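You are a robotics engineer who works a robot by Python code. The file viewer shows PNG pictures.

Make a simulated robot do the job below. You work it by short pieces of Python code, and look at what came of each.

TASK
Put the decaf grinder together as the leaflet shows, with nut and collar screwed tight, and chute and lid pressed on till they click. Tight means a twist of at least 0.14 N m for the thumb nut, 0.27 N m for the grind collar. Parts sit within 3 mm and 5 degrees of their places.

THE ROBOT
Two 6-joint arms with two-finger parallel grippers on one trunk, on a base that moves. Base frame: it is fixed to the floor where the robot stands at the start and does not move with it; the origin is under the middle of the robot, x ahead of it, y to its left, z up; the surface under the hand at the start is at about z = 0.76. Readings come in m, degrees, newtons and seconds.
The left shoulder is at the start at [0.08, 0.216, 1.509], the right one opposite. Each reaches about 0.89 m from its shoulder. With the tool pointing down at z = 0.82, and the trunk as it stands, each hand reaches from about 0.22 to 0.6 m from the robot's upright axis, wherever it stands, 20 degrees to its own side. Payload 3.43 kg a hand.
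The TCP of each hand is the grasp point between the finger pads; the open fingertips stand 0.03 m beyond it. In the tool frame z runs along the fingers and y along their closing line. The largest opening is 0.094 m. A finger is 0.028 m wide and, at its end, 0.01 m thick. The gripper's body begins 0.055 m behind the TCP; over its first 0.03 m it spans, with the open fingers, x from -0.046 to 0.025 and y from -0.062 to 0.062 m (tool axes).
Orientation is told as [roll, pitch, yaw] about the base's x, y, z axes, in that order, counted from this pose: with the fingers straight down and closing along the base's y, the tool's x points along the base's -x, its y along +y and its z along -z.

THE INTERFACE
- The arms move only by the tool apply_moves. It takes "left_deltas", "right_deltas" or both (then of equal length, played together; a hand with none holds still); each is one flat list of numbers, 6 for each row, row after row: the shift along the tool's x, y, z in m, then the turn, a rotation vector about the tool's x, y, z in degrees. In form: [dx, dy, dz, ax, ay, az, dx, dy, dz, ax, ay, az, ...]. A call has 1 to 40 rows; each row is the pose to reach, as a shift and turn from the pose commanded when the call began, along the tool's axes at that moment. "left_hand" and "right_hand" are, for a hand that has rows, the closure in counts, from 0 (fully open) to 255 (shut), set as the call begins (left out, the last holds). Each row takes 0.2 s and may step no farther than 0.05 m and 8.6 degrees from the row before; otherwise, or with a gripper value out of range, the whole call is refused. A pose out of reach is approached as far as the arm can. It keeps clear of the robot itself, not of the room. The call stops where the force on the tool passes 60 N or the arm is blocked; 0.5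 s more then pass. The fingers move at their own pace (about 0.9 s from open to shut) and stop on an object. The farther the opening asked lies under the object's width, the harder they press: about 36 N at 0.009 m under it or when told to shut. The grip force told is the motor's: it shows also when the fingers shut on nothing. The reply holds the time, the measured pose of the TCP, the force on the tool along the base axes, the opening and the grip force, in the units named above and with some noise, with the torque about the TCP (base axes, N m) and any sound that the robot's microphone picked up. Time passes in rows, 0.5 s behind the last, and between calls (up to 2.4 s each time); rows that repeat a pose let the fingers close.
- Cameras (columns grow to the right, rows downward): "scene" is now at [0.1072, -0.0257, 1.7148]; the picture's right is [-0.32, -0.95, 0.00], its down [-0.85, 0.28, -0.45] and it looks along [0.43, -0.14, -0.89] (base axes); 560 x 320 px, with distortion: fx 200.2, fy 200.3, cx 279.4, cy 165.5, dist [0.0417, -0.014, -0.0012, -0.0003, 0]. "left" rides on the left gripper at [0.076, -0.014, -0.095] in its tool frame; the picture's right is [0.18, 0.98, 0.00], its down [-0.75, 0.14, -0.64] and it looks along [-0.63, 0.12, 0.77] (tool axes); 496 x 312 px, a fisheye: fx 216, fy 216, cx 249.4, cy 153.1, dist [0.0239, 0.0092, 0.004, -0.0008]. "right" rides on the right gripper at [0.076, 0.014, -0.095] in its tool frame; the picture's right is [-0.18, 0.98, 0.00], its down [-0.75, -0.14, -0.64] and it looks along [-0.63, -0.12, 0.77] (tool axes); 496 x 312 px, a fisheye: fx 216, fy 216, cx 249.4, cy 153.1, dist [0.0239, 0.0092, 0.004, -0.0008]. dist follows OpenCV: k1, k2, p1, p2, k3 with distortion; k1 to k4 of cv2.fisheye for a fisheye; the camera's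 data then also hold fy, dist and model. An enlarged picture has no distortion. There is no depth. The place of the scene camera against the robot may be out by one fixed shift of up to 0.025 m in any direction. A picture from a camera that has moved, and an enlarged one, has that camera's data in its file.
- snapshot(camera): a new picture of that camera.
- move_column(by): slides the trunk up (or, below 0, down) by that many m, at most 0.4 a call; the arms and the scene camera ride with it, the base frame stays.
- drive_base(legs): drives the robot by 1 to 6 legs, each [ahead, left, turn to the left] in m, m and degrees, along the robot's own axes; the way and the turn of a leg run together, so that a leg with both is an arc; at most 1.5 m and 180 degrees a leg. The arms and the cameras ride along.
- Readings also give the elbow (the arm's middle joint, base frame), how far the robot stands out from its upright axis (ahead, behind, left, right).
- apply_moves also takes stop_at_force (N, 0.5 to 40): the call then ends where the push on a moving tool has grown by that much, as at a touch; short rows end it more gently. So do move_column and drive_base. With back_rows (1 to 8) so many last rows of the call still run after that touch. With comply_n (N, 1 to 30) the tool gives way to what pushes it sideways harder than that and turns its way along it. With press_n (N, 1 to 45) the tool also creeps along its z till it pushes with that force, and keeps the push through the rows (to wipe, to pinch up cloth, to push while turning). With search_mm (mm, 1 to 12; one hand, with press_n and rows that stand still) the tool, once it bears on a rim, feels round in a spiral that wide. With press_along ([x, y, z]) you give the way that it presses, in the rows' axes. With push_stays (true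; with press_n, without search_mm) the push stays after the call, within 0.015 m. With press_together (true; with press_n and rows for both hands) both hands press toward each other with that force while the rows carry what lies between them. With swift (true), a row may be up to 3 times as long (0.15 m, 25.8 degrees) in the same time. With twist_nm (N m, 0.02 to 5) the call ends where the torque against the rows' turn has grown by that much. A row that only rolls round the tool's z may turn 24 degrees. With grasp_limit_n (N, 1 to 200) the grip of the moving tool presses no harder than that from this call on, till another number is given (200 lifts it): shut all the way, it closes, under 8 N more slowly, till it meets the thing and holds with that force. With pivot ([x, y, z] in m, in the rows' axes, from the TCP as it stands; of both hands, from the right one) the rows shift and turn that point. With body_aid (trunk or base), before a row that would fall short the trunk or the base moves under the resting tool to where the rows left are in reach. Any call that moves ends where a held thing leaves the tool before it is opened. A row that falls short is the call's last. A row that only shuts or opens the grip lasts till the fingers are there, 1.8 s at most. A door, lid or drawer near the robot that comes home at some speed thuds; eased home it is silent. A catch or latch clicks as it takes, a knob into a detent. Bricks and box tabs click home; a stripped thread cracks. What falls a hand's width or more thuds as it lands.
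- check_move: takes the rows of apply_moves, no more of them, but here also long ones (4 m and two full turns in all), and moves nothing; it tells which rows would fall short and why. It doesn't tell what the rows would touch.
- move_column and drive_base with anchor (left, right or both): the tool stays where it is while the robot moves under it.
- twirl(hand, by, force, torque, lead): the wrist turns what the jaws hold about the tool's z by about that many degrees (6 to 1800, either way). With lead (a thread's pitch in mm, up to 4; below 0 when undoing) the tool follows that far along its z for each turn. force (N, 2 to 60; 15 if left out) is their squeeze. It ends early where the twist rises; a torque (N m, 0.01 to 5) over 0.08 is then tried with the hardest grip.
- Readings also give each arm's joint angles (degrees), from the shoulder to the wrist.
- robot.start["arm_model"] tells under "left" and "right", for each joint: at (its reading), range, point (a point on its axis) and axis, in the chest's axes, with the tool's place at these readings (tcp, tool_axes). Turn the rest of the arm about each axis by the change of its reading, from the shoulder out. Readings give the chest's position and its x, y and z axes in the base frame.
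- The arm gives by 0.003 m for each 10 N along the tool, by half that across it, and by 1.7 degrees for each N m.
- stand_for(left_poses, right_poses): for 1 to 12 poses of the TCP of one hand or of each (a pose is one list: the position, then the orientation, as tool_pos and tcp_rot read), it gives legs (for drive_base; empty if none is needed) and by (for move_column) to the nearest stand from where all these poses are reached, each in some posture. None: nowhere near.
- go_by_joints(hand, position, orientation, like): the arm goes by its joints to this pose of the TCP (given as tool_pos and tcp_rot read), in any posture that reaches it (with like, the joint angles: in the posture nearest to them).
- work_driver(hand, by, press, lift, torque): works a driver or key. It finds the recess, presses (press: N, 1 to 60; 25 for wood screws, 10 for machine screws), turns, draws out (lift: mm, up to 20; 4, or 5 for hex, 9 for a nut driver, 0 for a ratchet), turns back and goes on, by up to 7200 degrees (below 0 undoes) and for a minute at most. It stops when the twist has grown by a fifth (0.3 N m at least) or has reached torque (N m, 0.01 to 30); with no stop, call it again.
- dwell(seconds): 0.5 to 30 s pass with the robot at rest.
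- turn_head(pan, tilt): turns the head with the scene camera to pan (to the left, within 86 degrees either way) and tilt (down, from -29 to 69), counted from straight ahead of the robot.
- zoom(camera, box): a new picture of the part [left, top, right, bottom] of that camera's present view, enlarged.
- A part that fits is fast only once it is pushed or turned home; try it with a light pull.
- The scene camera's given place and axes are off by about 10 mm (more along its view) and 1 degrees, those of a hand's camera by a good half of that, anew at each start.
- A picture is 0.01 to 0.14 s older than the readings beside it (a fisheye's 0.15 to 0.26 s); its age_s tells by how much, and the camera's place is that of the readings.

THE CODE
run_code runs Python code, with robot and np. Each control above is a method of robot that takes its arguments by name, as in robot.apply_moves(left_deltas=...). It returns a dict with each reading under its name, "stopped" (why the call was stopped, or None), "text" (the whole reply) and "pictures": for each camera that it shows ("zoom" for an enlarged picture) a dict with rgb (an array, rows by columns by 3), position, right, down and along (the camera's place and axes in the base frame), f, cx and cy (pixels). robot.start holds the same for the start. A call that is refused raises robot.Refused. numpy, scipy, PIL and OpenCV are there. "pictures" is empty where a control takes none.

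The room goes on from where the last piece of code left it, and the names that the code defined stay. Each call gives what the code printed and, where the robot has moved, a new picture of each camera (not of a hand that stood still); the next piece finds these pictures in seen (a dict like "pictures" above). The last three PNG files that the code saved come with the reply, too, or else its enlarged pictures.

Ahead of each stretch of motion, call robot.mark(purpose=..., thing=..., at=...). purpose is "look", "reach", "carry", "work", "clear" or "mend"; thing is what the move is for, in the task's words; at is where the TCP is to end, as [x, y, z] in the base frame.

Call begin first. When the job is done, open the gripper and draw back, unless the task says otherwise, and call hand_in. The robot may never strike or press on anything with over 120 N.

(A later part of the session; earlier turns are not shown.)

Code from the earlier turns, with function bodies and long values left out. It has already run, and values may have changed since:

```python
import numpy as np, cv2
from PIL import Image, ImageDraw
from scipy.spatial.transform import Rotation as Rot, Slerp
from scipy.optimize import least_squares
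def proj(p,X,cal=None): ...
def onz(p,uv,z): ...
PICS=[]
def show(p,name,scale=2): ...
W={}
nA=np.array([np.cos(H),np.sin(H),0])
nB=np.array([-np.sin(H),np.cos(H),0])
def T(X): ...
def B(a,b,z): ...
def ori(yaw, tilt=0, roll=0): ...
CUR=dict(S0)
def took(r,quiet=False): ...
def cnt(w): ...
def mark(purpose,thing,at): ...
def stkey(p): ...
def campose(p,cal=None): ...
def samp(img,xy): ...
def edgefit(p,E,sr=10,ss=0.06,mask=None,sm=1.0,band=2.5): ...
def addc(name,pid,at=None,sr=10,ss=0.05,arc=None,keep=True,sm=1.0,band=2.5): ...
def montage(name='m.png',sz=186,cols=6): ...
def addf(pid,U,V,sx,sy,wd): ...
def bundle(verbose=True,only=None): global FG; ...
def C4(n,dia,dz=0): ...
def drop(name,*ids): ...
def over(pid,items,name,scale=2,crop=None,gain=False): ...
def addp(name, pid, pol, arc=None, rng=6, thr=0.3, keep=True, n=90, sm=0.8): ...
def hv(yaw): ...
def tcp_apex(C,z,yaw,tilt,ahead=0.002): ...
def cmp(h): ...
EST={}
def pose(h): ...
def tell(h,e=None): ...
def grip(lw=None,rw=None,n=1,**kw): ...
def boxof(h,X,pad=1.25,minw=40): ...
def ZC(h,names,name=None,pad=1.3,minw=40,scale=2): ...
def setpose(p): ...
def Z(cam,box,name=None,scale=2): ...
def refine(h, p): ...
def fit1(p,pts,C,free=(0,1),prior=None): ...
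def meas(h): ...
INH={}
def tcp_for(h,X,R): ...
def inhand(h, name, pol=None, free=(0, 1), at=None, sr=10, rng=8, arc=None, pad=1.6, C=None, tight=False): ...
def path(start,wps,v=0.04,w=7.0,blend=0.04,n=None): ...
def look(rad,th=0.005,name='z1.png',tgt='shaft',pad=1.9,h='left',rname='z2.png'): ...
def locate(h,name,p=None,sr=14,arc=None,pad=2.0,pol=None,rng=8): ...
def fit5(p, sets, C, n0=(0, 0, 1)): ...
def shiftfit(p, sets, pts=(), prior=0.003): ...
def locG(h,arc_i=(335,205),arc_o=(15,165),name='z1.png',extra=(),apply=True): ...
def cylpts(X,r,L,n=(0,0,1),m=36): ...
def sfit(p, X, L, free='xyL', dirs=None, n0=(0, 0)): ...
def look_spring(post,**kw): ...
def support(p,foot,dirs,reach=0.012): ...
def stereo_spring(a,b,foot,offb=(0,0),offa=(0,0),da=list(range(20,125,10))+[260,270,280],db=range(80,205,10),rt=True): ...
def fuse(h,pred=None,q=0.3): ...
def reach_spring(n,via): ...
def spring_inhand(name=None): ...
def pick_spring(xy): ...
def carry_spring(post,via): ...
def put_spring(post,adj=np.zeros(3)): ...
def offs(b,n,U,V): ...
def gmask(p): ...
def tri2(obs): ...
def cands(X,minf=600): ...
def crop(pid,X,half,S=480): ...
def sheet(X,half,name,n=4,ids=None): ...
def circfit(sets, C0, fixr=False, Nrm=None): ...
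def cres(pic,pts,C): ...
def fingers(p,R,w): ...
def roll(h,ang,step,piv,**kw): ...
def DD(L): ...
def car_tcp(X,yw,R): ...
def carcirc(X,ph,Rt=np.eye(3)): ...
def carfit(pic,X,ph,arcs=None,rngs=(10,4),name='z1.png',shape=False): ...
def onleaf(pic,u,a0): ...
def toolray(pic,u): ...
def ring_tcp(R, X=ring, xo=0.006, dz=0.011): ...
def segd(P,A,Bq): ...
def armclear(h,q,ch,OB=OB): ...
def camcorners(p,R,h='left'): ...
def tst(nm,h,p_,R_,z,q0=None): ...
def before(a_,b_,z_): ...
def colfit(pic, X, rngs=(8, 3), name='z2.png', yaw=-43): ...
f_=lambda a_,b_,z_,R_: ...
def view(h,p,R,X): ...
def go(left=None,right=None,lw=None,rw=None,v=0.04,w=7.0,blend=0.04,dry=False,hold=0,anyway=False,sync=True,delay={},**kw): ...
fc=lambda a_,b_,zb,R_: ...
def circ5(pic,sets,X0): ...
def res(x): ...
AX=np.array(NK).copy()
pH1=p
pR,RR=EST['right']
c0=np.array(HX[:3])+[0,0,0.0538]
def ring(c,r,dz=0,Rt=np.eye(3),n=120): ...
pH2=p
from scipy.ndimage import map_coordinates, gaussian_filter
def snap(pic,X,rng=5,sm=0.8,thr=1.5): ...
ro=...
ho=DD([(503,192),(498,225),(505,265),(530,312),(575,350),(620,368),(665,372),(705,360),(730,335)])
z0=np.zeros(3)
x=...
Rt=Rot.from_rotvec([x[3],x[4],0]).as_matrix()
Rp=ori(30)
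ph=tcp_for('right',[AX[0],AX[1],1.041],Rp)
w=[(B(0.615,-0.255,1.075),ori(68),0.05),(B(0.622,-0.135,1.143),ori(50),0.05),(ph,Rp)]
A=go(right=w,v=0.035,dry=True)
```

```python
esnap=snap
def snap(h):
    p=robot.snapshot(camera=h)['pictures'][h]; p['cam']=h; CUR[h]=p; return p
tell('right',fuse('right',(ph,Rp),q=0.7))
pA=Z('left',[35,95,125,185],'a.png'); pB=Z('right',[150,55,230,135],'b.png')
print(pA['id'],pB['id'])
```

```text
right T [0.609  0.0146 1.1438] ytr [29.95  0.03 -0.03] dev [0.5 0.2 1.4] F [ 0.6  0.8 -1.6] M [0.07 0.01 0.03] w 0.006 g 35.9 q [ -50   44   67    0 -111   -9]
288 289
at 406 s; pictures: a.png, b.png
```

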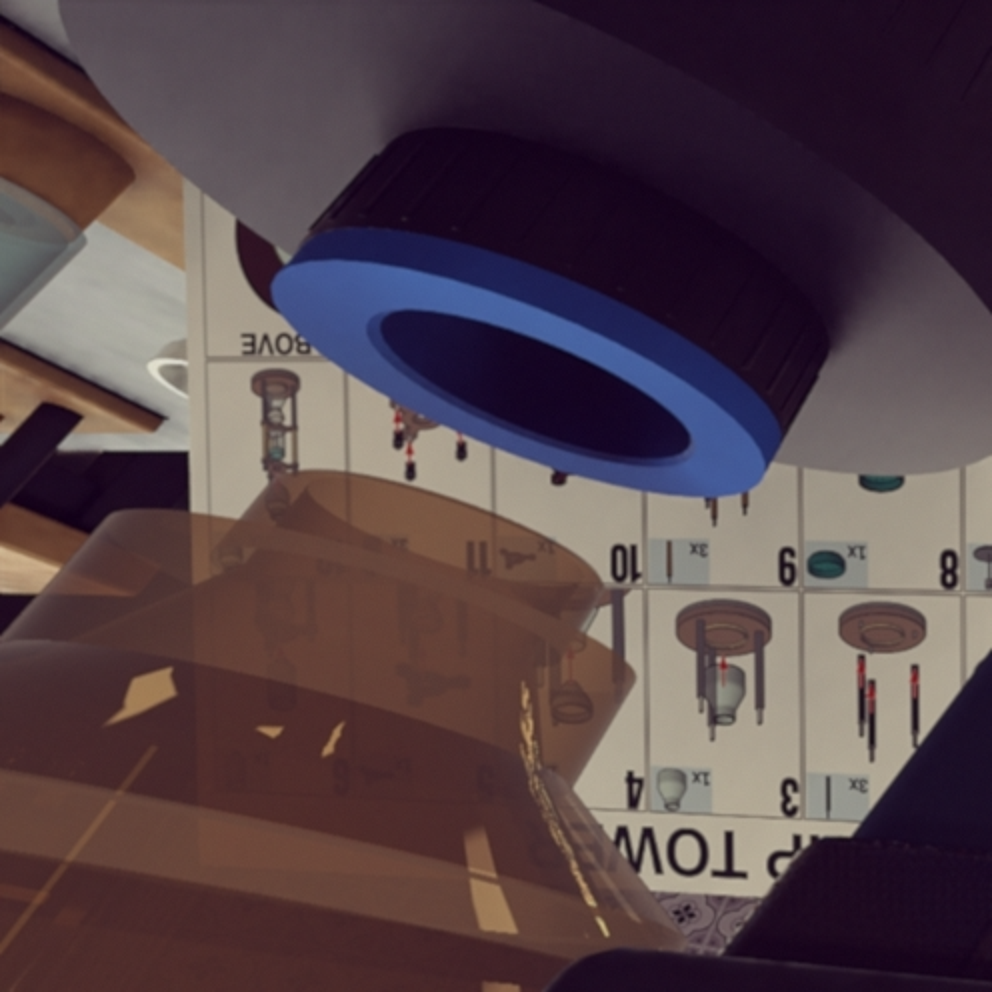

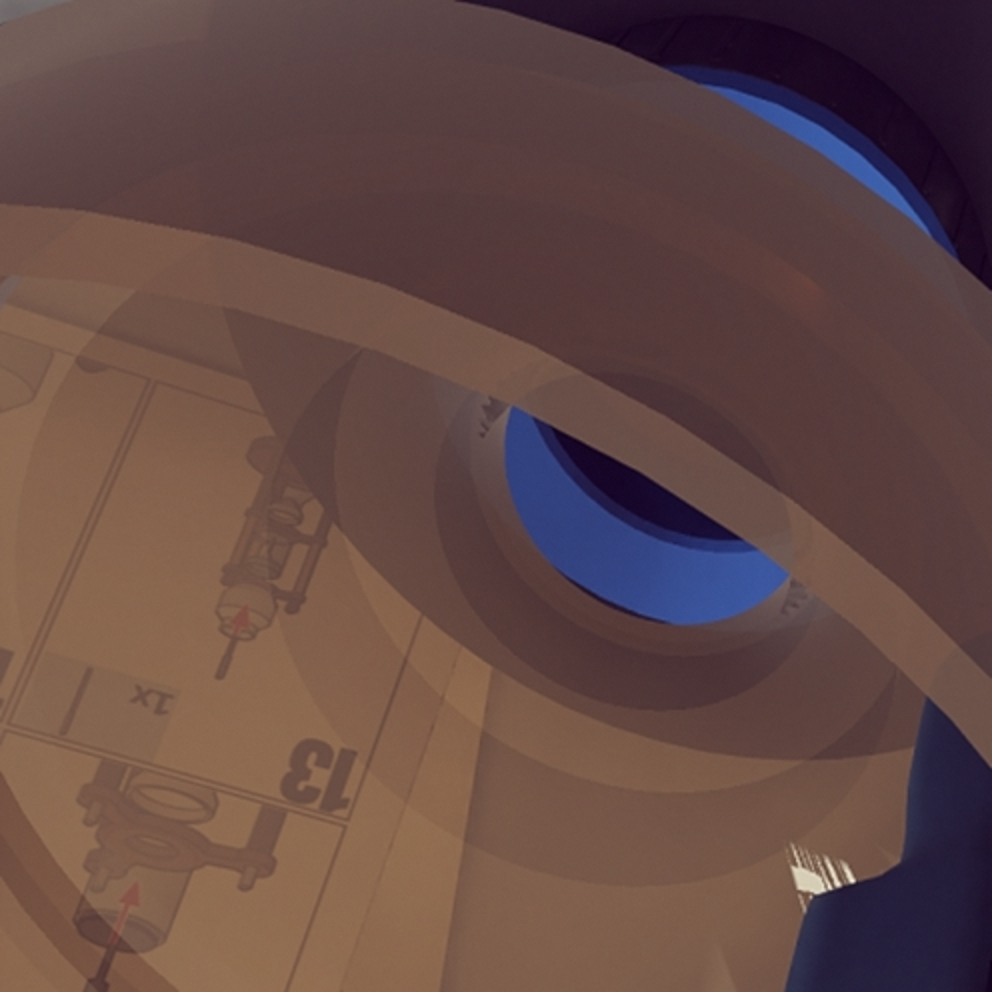

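```python
def cdist(pic,pts,c,r,Rt=np.eye(3)):
    uv=proj(pic,ring(c,r,0,Rt,720)); pts=np.asarray(pts); dd=np.linalg.norm(pts[:,None]-uv[None],axis=2); j=dd.argmin(1); tv=uv[(j+1)%720]-uv[j-1]; tv/=np.linalg.norm(tv,axis=1)[:,None]; e=pts-uv[j]; return e[:,0]*tv[:,1]-e[:,1]*tv[:,0]
Lg=DD([(273,290),(290,266),(340,260),(420,269),(520,295),(620,337),(700,385),(750,432),(765,465),(745,490),(690,496),(600,484),(500,456),(400,408),(320,352),(285,316)])
Lb=DD([(381,332),(395,312),(450,310),(520,325),(600,358),(660,398),(690,436),(670,456),(600,453),(520,431),(440,391),(398,358)])
Ln=DD([(272,480),(300,471),(350,473),(420,488),(500,517),(560,549),(595,577),(603,592)])
Rb=DD([(556,432),(590,468),(640,506),(690,529),(730,537)])
Rc=DD([(535,420),(570,466),(620,509),(680,540),(740,552)])
Rg=DD([(705,86),(760,108),(820,143),(870,183),(905,216)])
Rho=DD([(511,410),(504,450),(513,500),(545,555),(590,595),(640,619),(690,626),(740,615),(788,576)])
G0=AX+[0,0,0.006]
gL,e1=fit1(pA,Lg,np.r_[G0,0.029],(0,1,2)); print('gasket L',T(gL[:3]),e1)
gL2,e1=fit1(pA,Lg,np.r_[G0,0.029],(0,1)); print('gasket L zfix',T(gL2[:3]),e1)
def res(x):
    G=x[:3]; dl=x[3:6]; N=x[6:9]; rn,rh=x[9:11]
    return np.r_[cdist(pA,Lg,G+dl,0.029),cdist(pA,Lb,G+dl-[0,0,0.0004],0.0185),cdist(pA,Ln,N+dl,rn),cdist(pB,Rb,G-[0,0,0.001],0.0185),cdist(pB,Rc,G,0.0194),cdist(pB,Rg,G,0.029),cdist(pB,Rho,N,rh),(G-G0)/0.002,dl/0.002]
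s=least_squares(res,np.r_[G0,0,0,0,AX[0],AX[1],1.036,0.018,0.0135],x_scale=1e-3,loss='soft_l1'); X=s.x
print('G',T(X[:3]),'dl',T(X[3:6])*1000,'N',T(X[6:9]),'rn,rh',X[9:],'rms',np.sqrt(np.mean(s.fun**2)))
print('N-G mm',T(X[6:9]-X[:3])*1000)
over(pA['id'],[ring(X[:3]+X[3:6],0.029),ring(X[:3]+X[3:6],0.0185),ring(X[6:9]+X[3:6],X[9]),ring(X[6:9]+X[3:6],0.026,0.012)],'a.png')
over(pB['id'],[ring(X[:3],0.029),ring(X[:3],0.0194),ring(X[6:9],X[10]),ring(X[6:9],X[9])],'b.png')
```

```text
gasket L [ 0.6321 -0.0308  1.01  ] 0.9763337234305798
gasket L zfix [ 0.6305 -0.0279  1.0115] 1.064106820622908
G [ 0.6373 -0.0326  1.0032] dl [-4.5283  0.6057  6.1328] N [ 0.6377 -0.0318  1.0302] rn,rh [0.0178 0.0155] rms 1.60677954380402
N-G mm [ 0.3796  0.8113 26.997 ]
at 406 s; pictures: a.png, b.png
```

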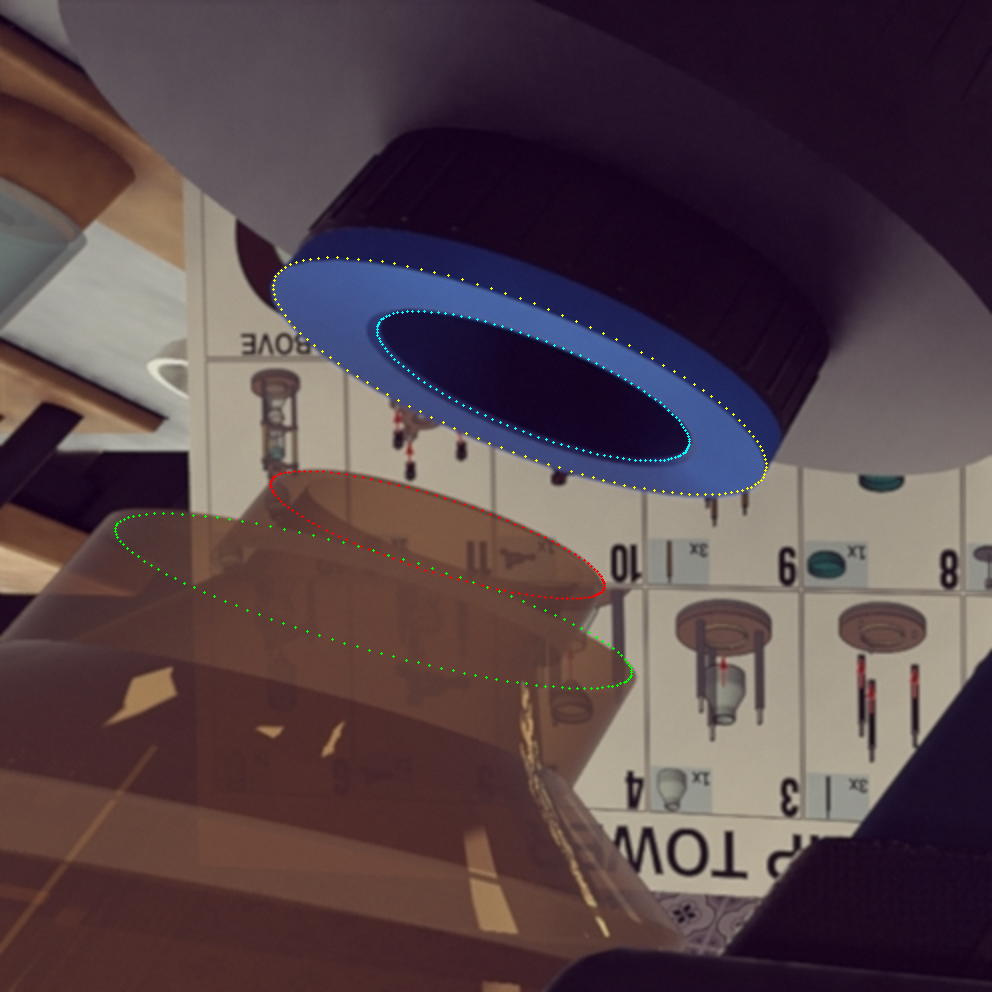

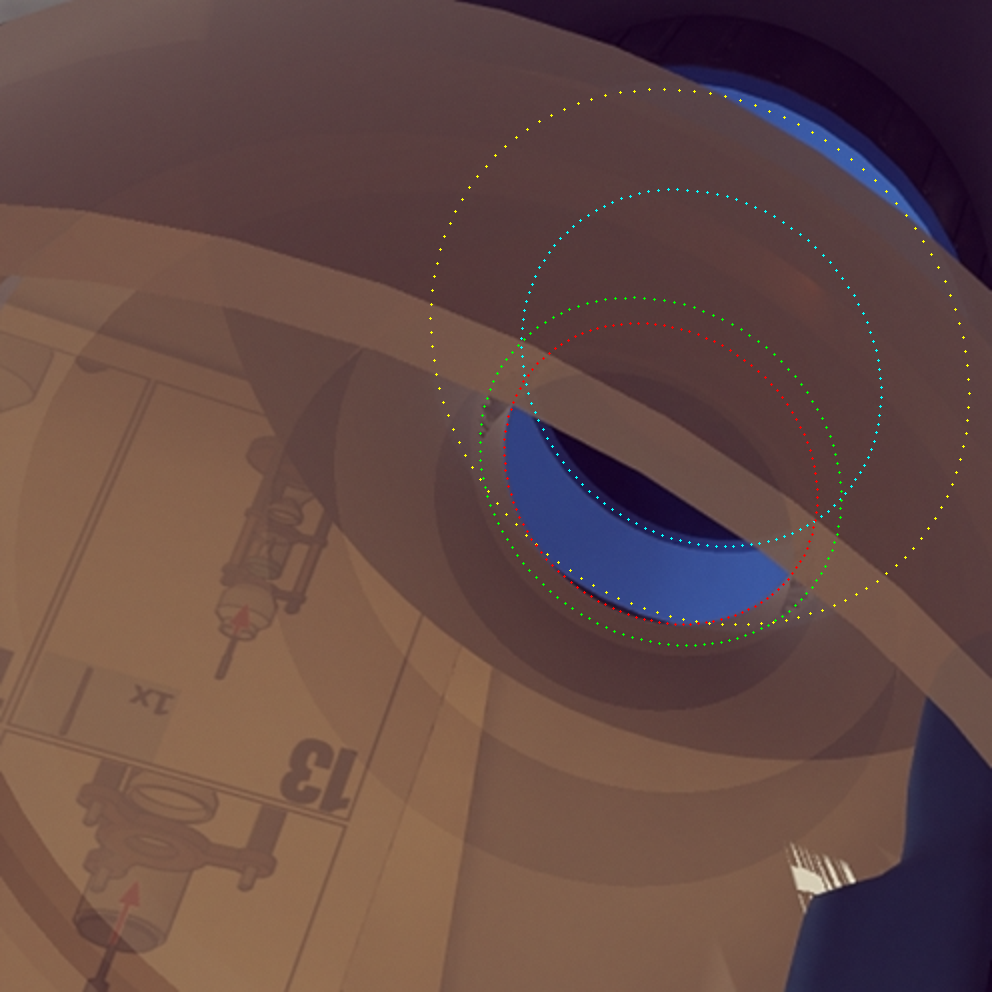

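```python
pR,RR=EST['right']
dN=X[6:9]-X[:3]
go(right=[(pR+np.array([-dN[0],-dN[1],-0.0235]),Rp)],v=0.012,hold=2)
pA=Z('left',[40,95,115,170],'a.png'); pB=Z('right',[160,60,230,130],'b.png')
print(pA['id'],pB['id'])
```

```text
t 407.7 stopped None | right joints allow a turn about the tool's z of: [180.0, -160.0]
right T [0.6087 0.0136 1.1202] ytr [29.97  0.03 -0.02] dev [ 0.5 -2.4 -0.5] F [-0.1 -0.8 -1.6] M [0.07 0.01 0.  ] w 0.006 g 35.5 q [ -50   43   65    0 -107   -9]
290 291
at 408 s; pictures: scene, right, a.png, b.png
```

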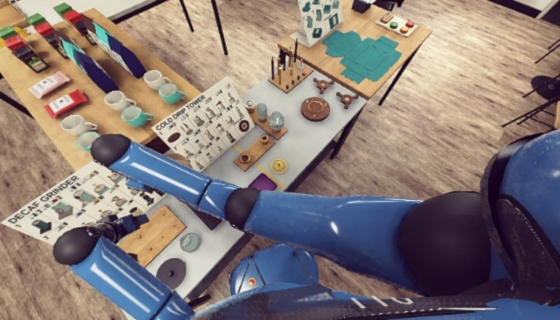

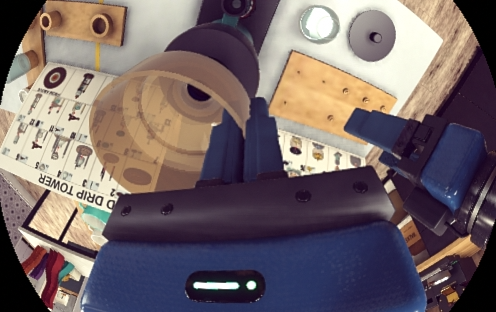

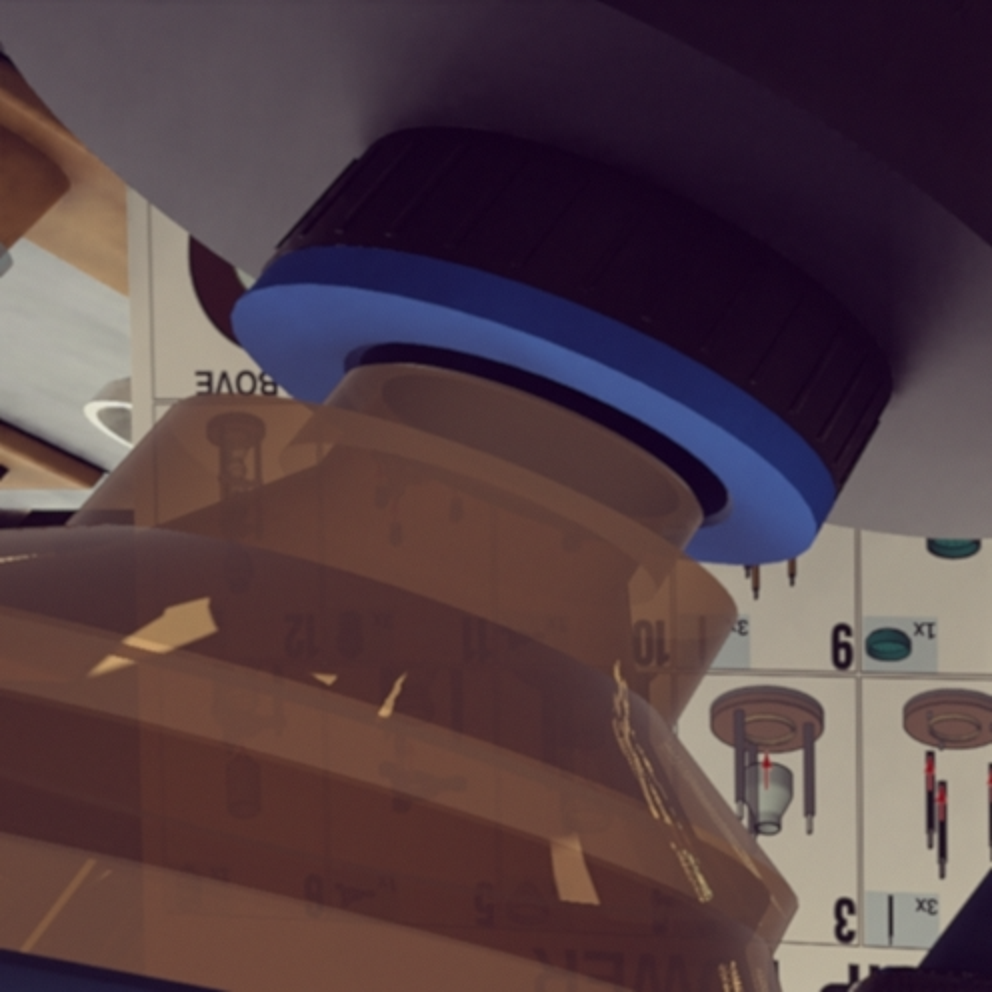

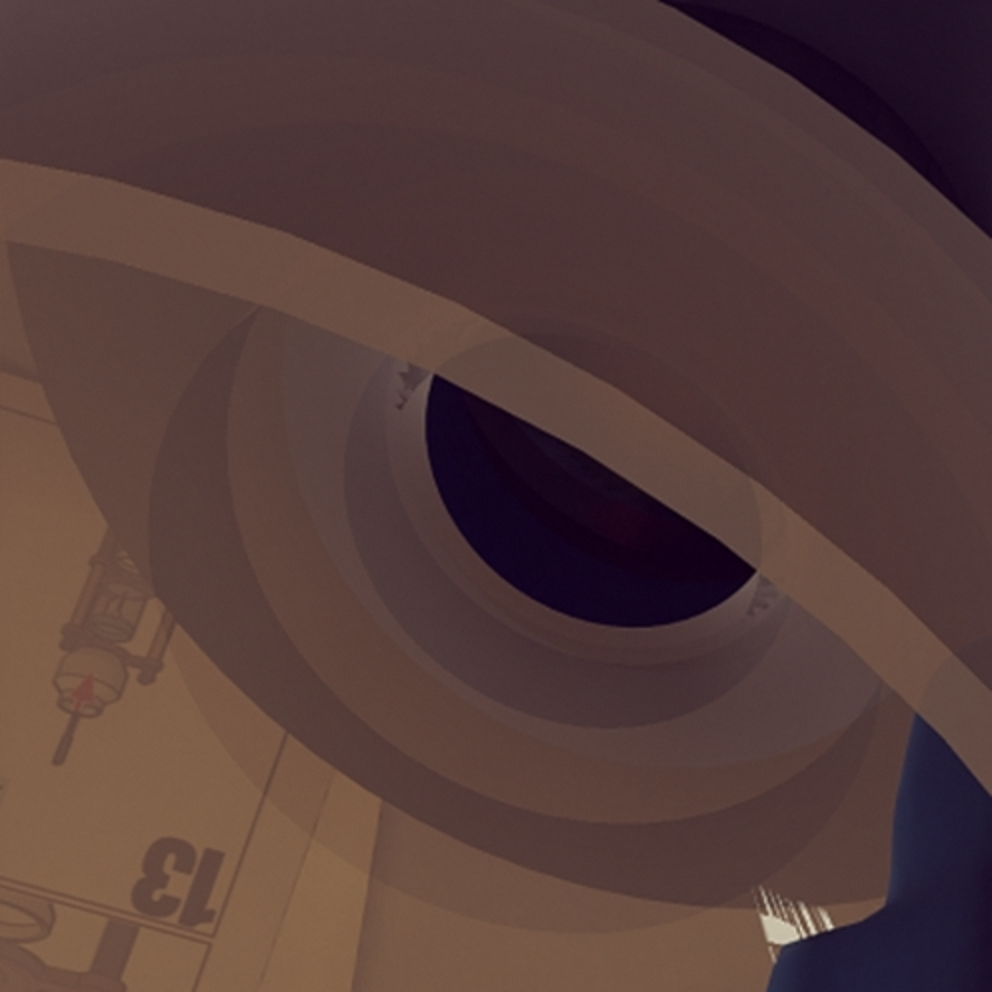

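```python
Ln2=DD([(347,372),(375,364),(420,364),(480,377),(550,402),(620,440),(670,476),(698,505),(702,517)])
Lg2=DD([(232,318),(245,294),(300,283),(380,289),(480,313),(600,362),(700,420),(770,474),(810,517),(815,540),(790,558),(740,562),(255,358),(290,388)])
g,e=fit1(pA,Lg2,np.r_[X[:3]+X[3:6],0.029],(0,1)); print('G',T(g[:3]),e)
n1,e=fit1(pA,Ln2,np.r_[g[:2],g[2]+0.0035,0.0178],(0,1)); print('N zfix',T(n1[:3]-g[:3])*1000,e)
n2,e=fit1(pA,Ln2,np.r_[g[:2],g[2]+0.0035,0.0178],(0,1,2)); print('N zfree',T(n2[:3]-g[:3])*1000,e)
n3,e=fit1(pA,Ln2,np.r_[g[:2],g[2]+0.0035,0.0178],(0,1,3)); print('N rfree',T(n3[:3]-g[:3])*1000,n3[3],e)
over(pA['id'],[ring(g[:3],0.029),ring(g[:3],0.0185),ring(n1[:3],0.0178)],'a.png')
im=pB['rgb'].astype(float); im=np.clip((im-np.array([55,35,30]))*3.5,0,255); Image.fromarray(im.astype(np.uint8)).resize((992,992),Image.BICUBIC).save('b.png')
```

```text
G [ 0.6331 -0.0326  1.0093] 1.1089547743790398
N zfix [-1.631   1.0432  3.5   ] 0.7513223868815279
N zfree [-0.6089 -0.6168  2.5992] 0.7409039977657192
N rfree [-1.7805  1.2983  3.5   ] 0.01763963396403979 0.7409039501062022
at 408 s; pictures: a.png, b.png
```

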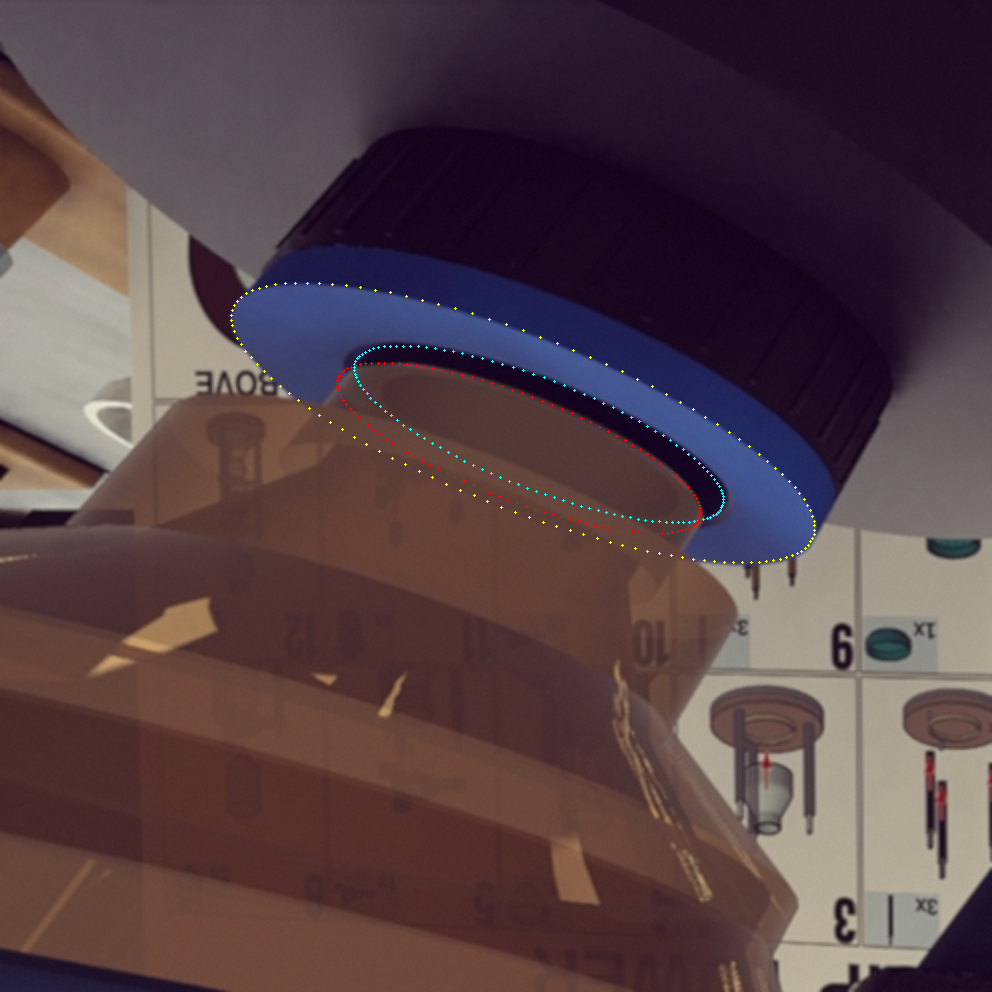

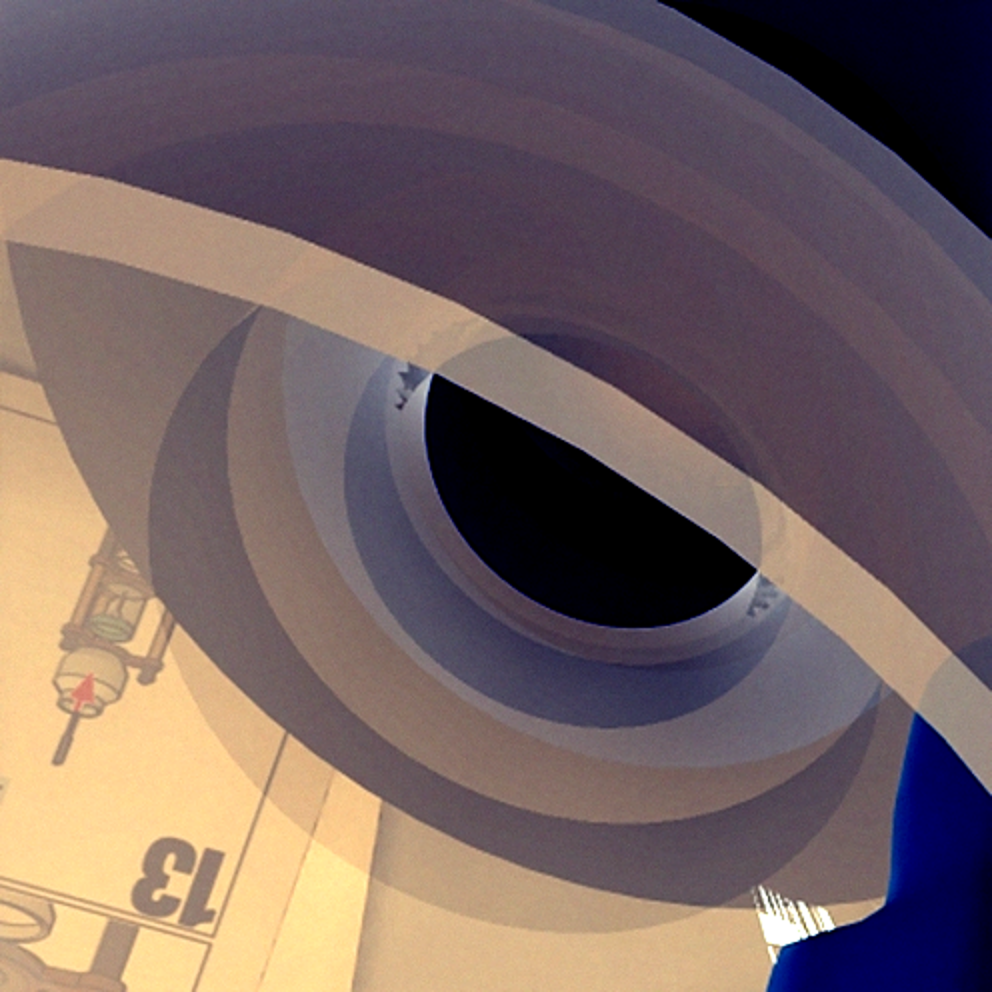

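```python
Rg2=DD([(286,340),(283,390),(300,490),(350,585),(420,665),(500,720),(590,755),(700,767),(800,748),(860,715)])
Rh2=DD([(432,378),(425,430),(440,500),(490,575),(560,620),(630,628),(700,612),(755,572),(452,353),(520,335),(748,475),(762,530)])
Ro2=DD([(388,390),(392,470),(420,540),(480,610),(560,655),(630,665),(700,655)])
def refine(pic,pts,C,rng=2.5):
    uv=proj(pic,ring(C[:3],C[3],n=720)); out=[]
    im=gaussian_filter(pic['rgb'].astype(float),(1,1,0)); s=np.arange(-rng,rng+.01,0.25)
    for q in pts:
        j=np.linalg.norm(uv-q,axis=1).argmin(); t=uv[(j+1)%720]-uv[j-1]; t/=np.linalg.norm(t); n_=np.array([t[1],-t[0]]); v=0
        for k in np.arange(-3,3.1,1):
            P=q+k*t+s[:,None]*n_; v=v+np.stack([map_coordinates(im[...,c],[P[:,1],P[:,0]],order=1) for c in range(3)],1)
        gg=np.linalg.norm(np.gradient(v,axis=0),axis=1); out.append(q+s[gg[1:-1].argmax()+1]*n_)
    return np.array(out)
g2,e=fit1(pB,Rg2,np.r_[AX[:2],1.0115,0.029]); Rg2=refine(pB,Rg2,g2); g2,e=fit1(pB,Rg2,g2); print('G',T(g2[:3]),e)
g3,e=fit1(pB,Rg2,g2,(0,1,3)); print('G rfree',T(g3[:3]),g3[3],e)
h2,e=fit1(pB,Rh2,np.r_[AX[:2],1.0145,0.0135],(0,1,3)); Rh2=refine(pB,Rh2,h2); h2,e=fit1(pB,Rh2,h2,(0,1,3)); print('hole',T(h2[:3]-g2[:3])*1000,T(h2[:3]-g3[:3])*1000,h2[3],e)
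o2,e=fit1(pB,Ro2,np.r_[AX[:2],1.0145,0.0178],(0,1,3)); print('outer',T(o2[:3]-g2[:3])*1000,o2[3],e)
over(pB['id'],[ring(g2[:3],0.029),ring(h2[:3],h2[3]),ring(h2[:3],0.0178),ring(g2[:3],0.0194)],'b.png',gain=True)
```

```text
G [ 0.634  -0.0299  1.0115] 0.17473138576410047
G rfree [ 0.6341 -0.03    1.0115] 0.02895075845068808 0.15071743524792466
hole [ 0.8919 -2.4058  3.    ] [ 0.831  -2.3836  3.    ] 0.01389621865839881 4.2137867960251985
outer [ 0.4027 -2.0217  3.    ] 0.0177613908938271 0.4997067170843894
at 408 s; pictures: b.png
```

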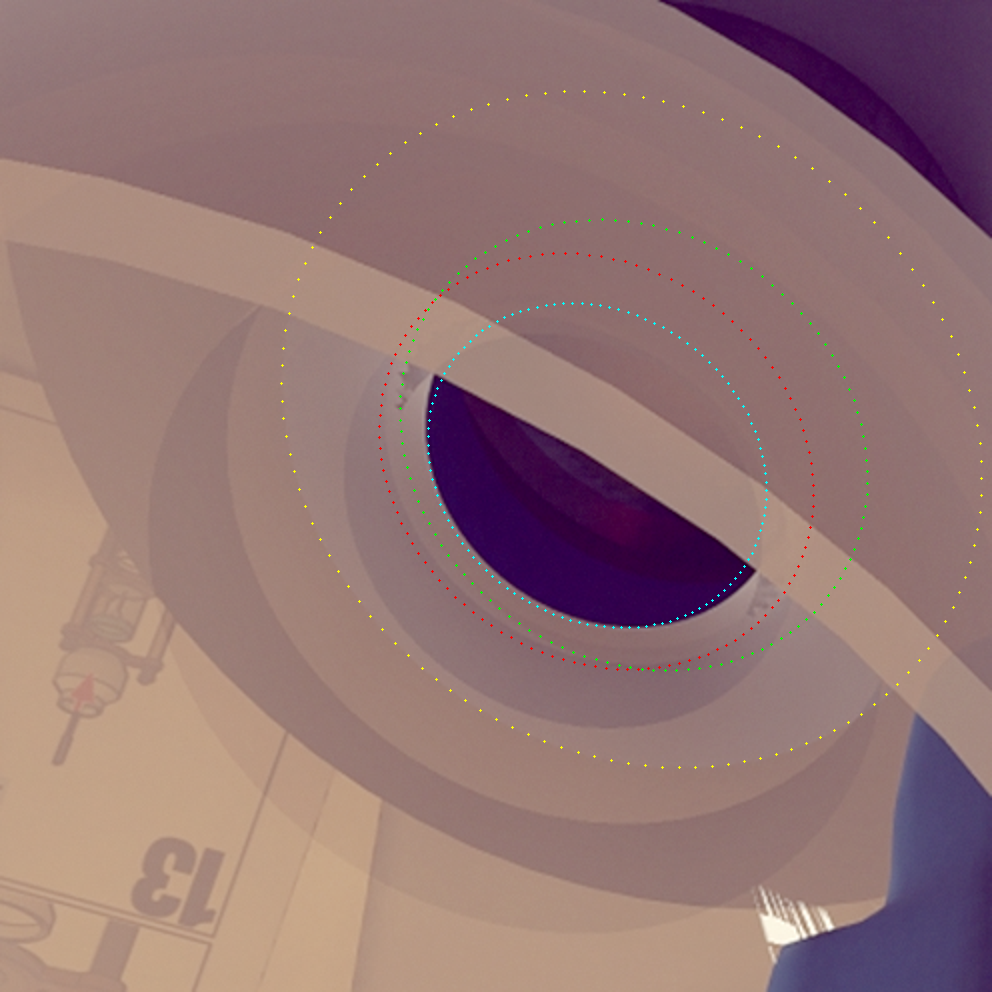

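```python
pR,RR=EST['right']
dd=-0.0005*nA+0.0020*nB
L=[dd*0.7,dd,dd-[0,0,0.0005]]+[dd-[0,0,z] for z in np.arange(0.002,0.0181,0.002)]
rows_=[]
for d_ in L: rows_+=list(RR.T@np.array(d_))+[0,0,0]
r=took(robot.apply_moves(right_deltas=[float(v) for v in rows_],stop_at_force=4)); fuse('right'); tell('right')
pA=Z('left',[40,95,115,170],'a.png'); pB=Z('right',[160,60,230,130],'b.png')
print(pA['id'],pB['id'],r['text'][-200:])
```

```text
t 410.5 stopped stopped in row 11 (right hand): the force on the tool changed by as much as was asked; the commanded pose now lies on the row's line, as far along as the tool got | right joints allow a turn about the tool's z of: [180.0, -160.0] ; stopped in row 11 (right hand): the force on the tool changed by as much as was asked; the commanded pose now lies on the row's line, as far along as the tool got
right T [0.609  0.0156 1.1069] ytr [29.83  0.13 -0.02] dev None F [-0.6 -0.9 -1.5] M [0.07 0.05 0.01] w 0.006 g 36.2 q [ -51   43   63    0 -105   -9]
292 293 , 1.0]]
head pan, tilt: [-18.5, 63.2]
stopped in row 11 (right hand): the force on the tool changed by as much as was asked; the commanded pose now lies on the row's line, as far along as the tool got
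at 410 s; pictures: scene, right, a.png, b.png
```

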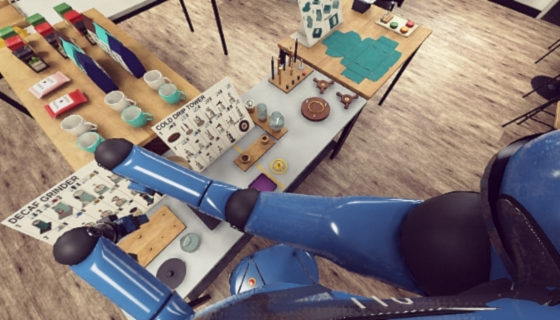

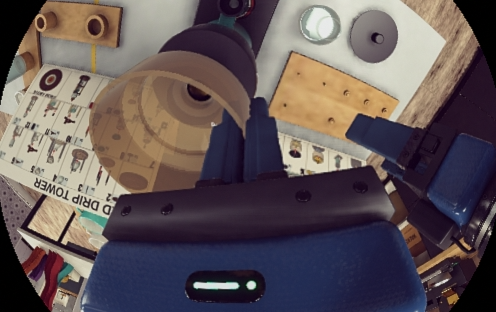

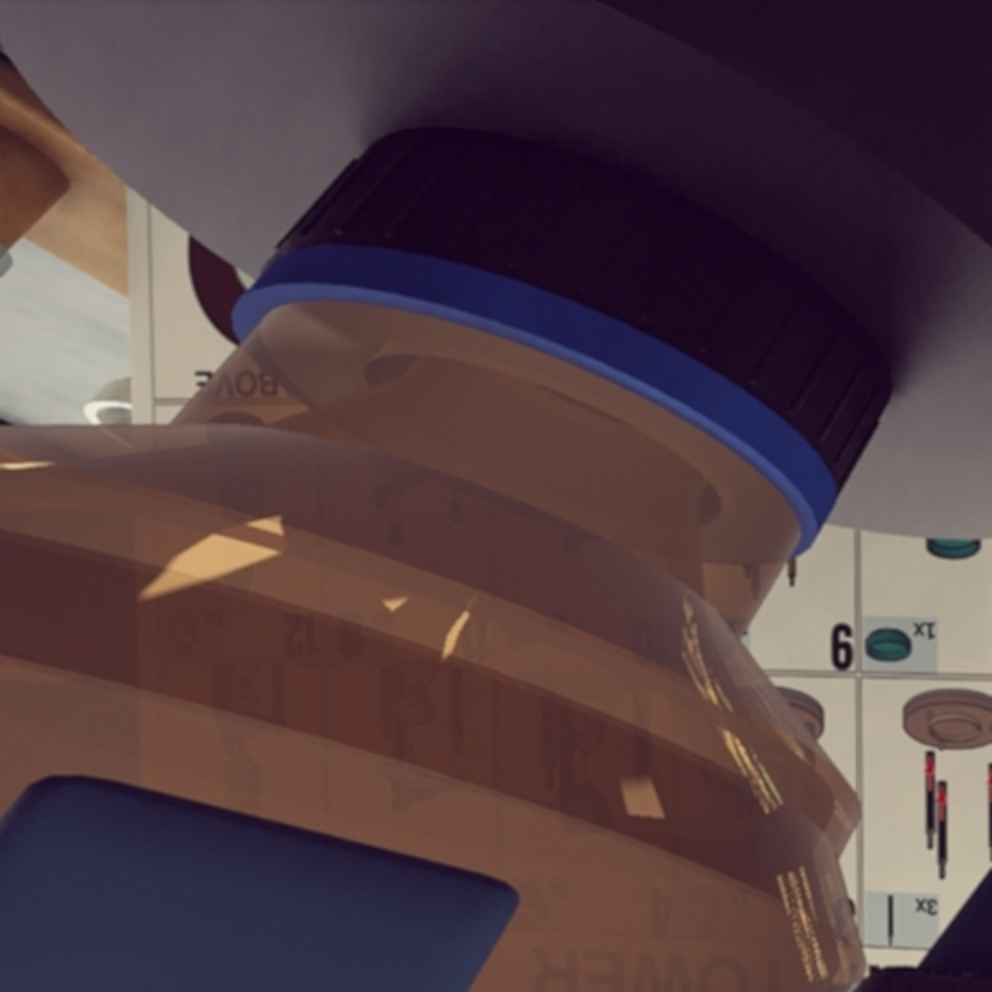

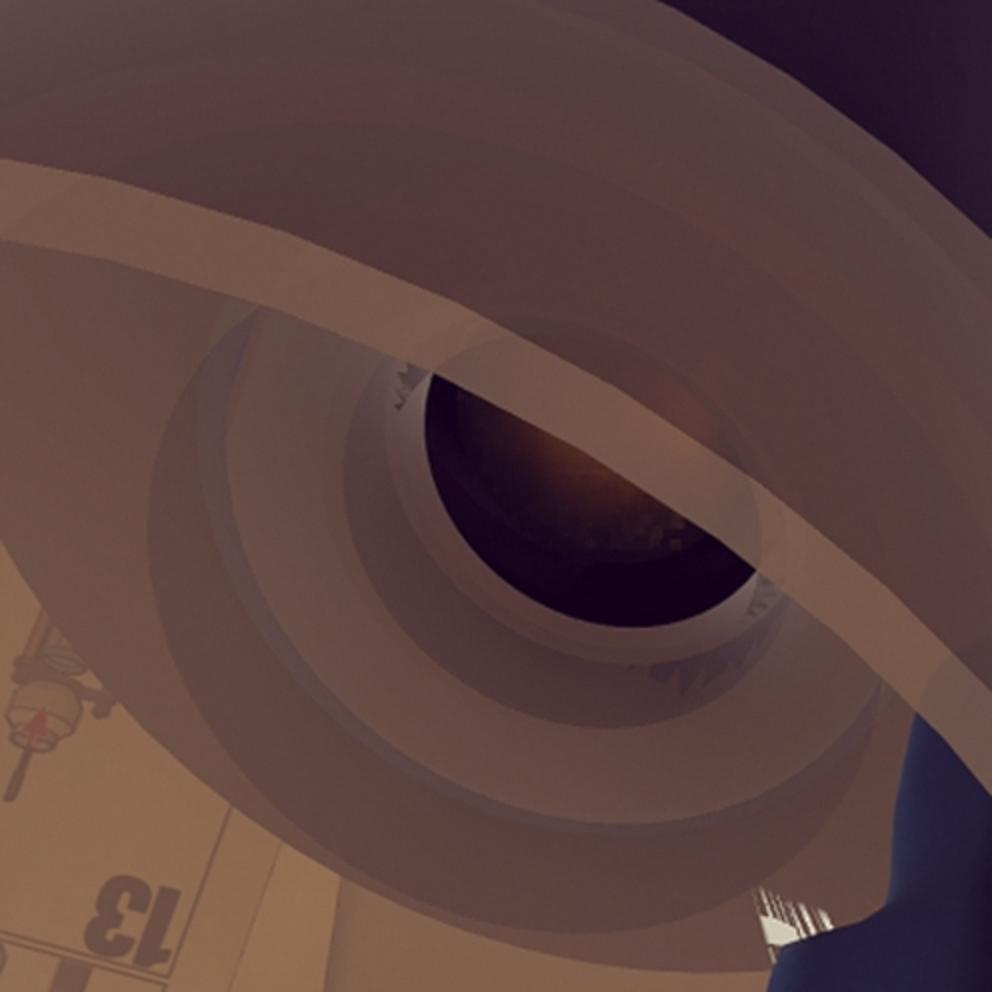

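```python
Lf=DD([(268,316),(290,305),(330,302),(400,310),(500,336),(600,377),(700,433),(760,478),(792,514),(798,536)])
f0=np.r_[g[:3],0.026]; Lf=refine(pA,Lf,f0,2)
for rf in (0.026,0.0265,0.027):
    f_,e=fit1(pA,Lf,np.r_[g[:3],rf],(2,)); print(rf,T(f_[:3]-g[:3])*1000,e)
f_,e=fit1(pA,Lf,np.r_[g[:3],0.026],(2,3)); print(T(f_[:3]-g[:3])*1000,f_[3],e)
over(pA['id'],[ring(g[:3],0.029),ring(f_[:3],f_[3])],'a.png')
r=robot.zoom(camera='scene',box=[255,140,305,190]); pg1=r['pictures']['zoom']; pg1['cam']='scene'; pg1['id']=len(PICS); PICS.append(pg1); setpose(pg1); show(pg1,'b.png')
print(W.keys())
```

```text
0.026 [0.     0.     0.1057] 1.6815361487538627
0.0265 [0.     0.     0.4108] 1.0994112202008683
0.027 [0.     0.     0.7436] 0.6998164934148585
[0.     0.     0.9369] 0.027290921480826767 0.6491032835286877
dict_keys(['bBR', 'blue', 'boot', 'cone', 'cuptop', 'flasktop', 'holder', 'knob', 'leafBL', 'leafBR', 'nut', 'pBL', 'pFL', 'pFR', 'pring', 's1', 's2', 's3', 'sieve', 'tabFL', 'white', 'shaft', 'postL', 'postB', 'shaftfoot', 'brass', 'postR'])
at 410 s; pictures: a.png, b.png
```

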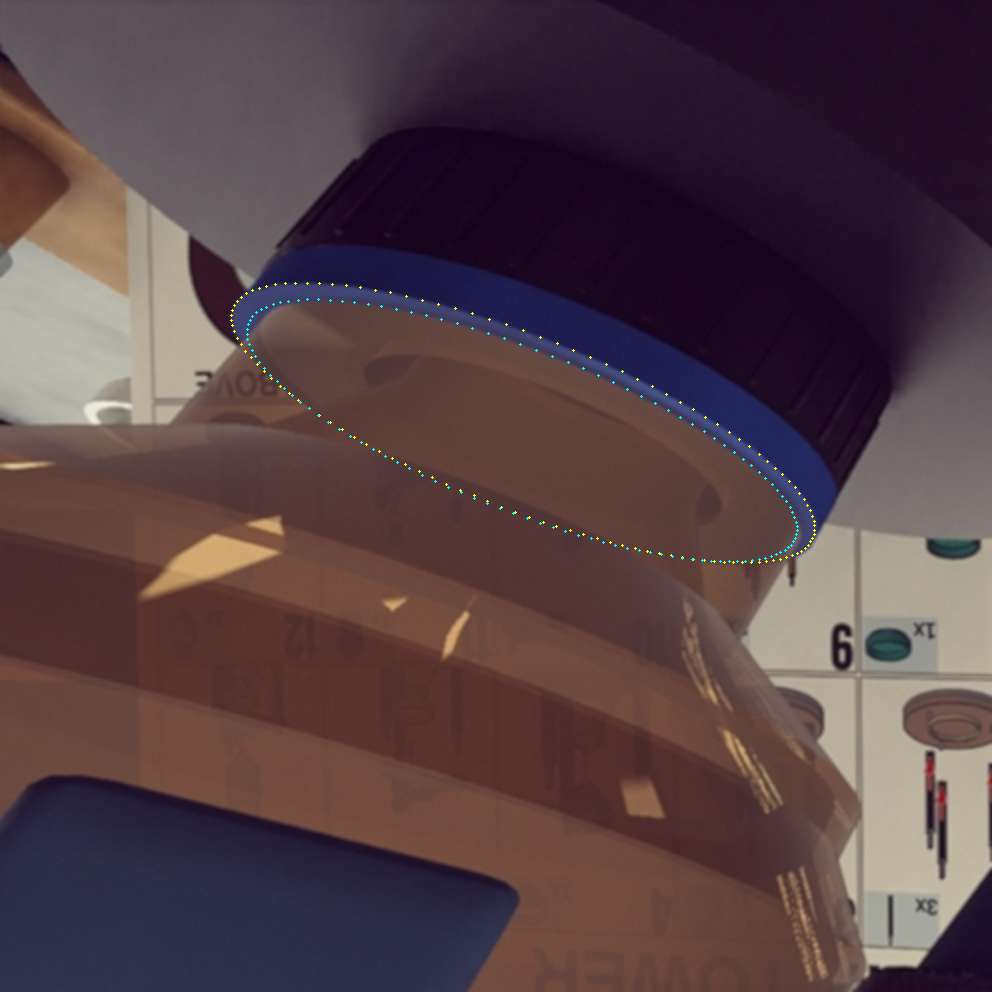

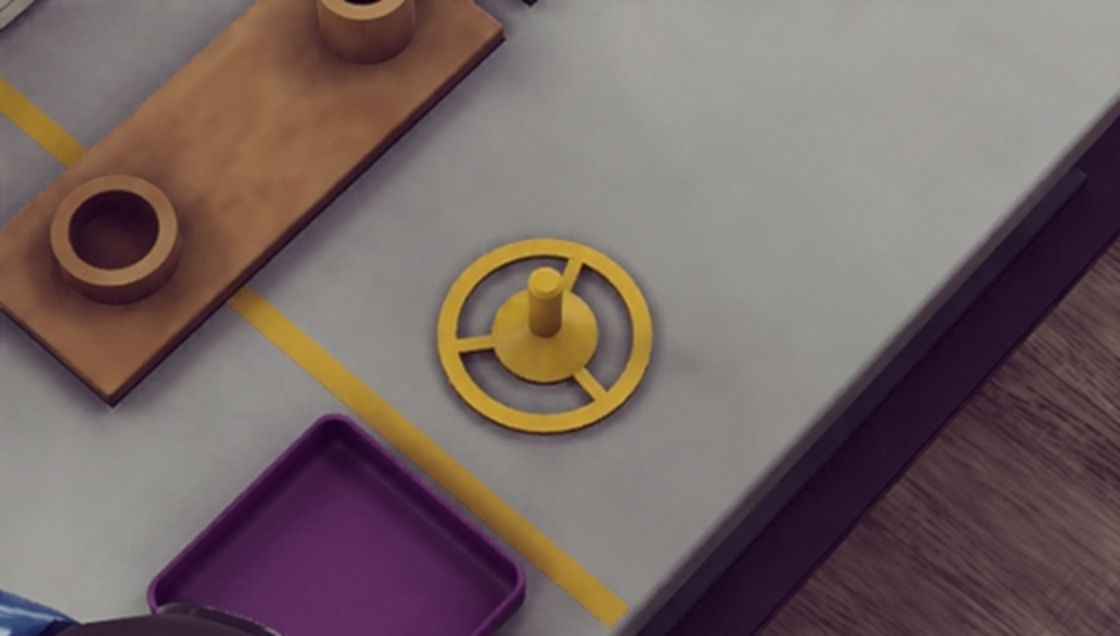

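```python
pl=Z('left',[200,65,330,115],None); im=Image.fromarray(pl['rgb'].astype(np.uint8)).rotate(180); im.resize((im.width*2,im.height*2),Image.BICUBIC).save('a.png')
Go=DD([(437,335),(450,290),(490,252),(545,238),(600,250),(640,288),(654,335),(640,385),(600,419),(545,431),(490,418),(450,380)])
cg,e=fit1(pg1,Go,np.r_[B(0.491,-0.405,0.764),0.045],(0,1,3)); print(T(cg[:3]),cg[3],e)
for z in (0.79,0.80,0.81): print(z,T(onz(pg1,DD([(545,280)]),z)))
print(T(onz(pg1,DD([(528,283),(562,283)]),0.80)[0]),T(onz(pg1,DD([(528,283),(562,283)]),0.80)[1]))
Gp=DD([(838,2),(870,18),(910,27),(950,26),(990,14)])
c2,e=fit1(PICS[284],Gp,cg,(0,1)); print('from hand pic',T(c2[:3]),e)
```

```text
[ 0.4913 -0.4131  0.764 ] 0.0450321222959478 0.29421115694967054
0.79 [ 0.4995 -0.4212  0.79  ]
0.8 [ 0.4961 -0.4173  0.8   ]
0.81 [ 0.4927 -0.4135  0.81  ]
[ 0.5002 -0.4117  0.8   ] [ 0.4901 -0.421   0.8   ]
from hand pic [ 0.4947 -0.4102  0.764 ] 0.1358264934712767
at 410 s; pictures: a.png
```

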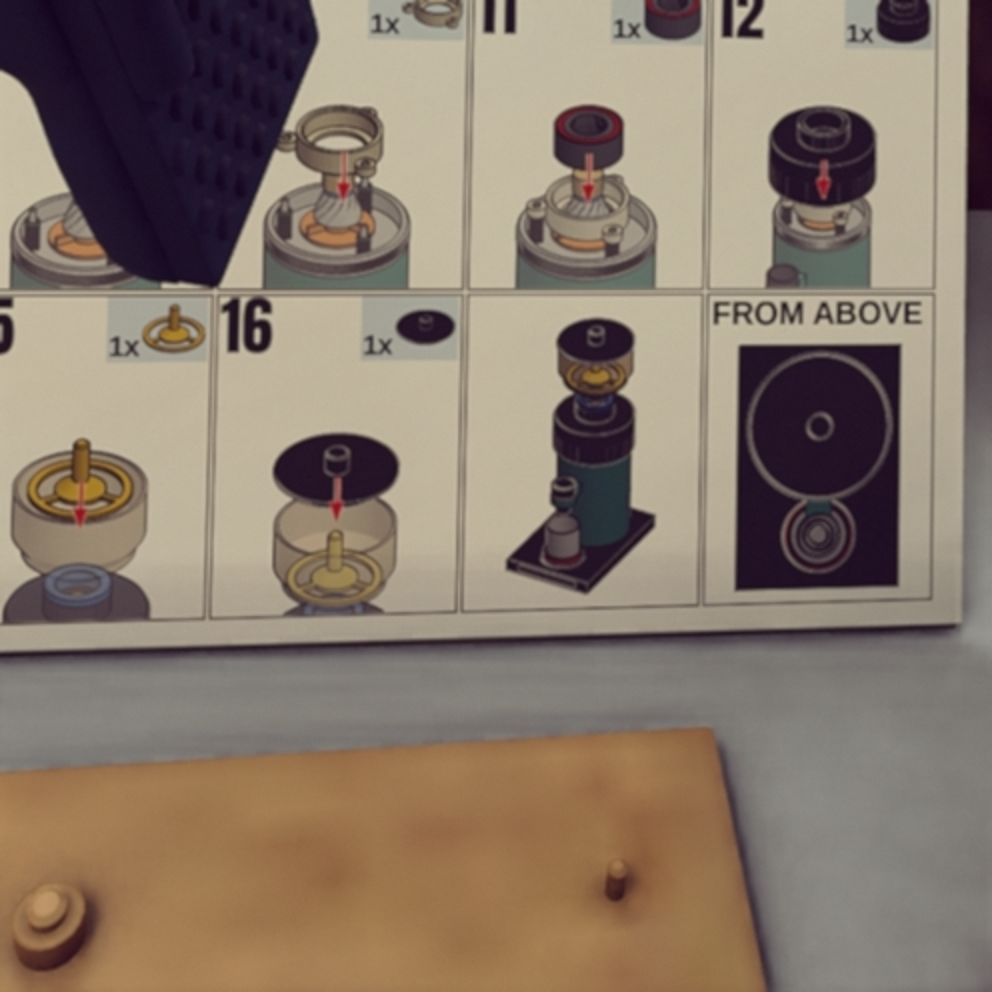

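```python
pl2=Z('left',[275,75,335,115],None); im=Image.fromarray(pl2['rgb'].astype(np.uint8)).rotate(180); im.resize((im.width*2,im.height*2),Image.BICUBIC).save('a.png')
pl3=Z('left',[232,72,272,112],None); im=Image.fromarray(pl3['rgb'].astype(np.uint8)).rotate(180); im.resize((im.width*2,im.height*2),Image.BICUBIC).save('b.png')
for uv in [(457,346),(582,256),(604,399)]:
    v=T(onz(pg1,DD([uv]),0.764))-T(cg[:3]); print(np.degrees(np.arctan2(v[1],v[0])))
```

```text
51.82925120141295
-70.36780063478811
170.8571974072057
at 410 s; pictures: a.png, b.png
```

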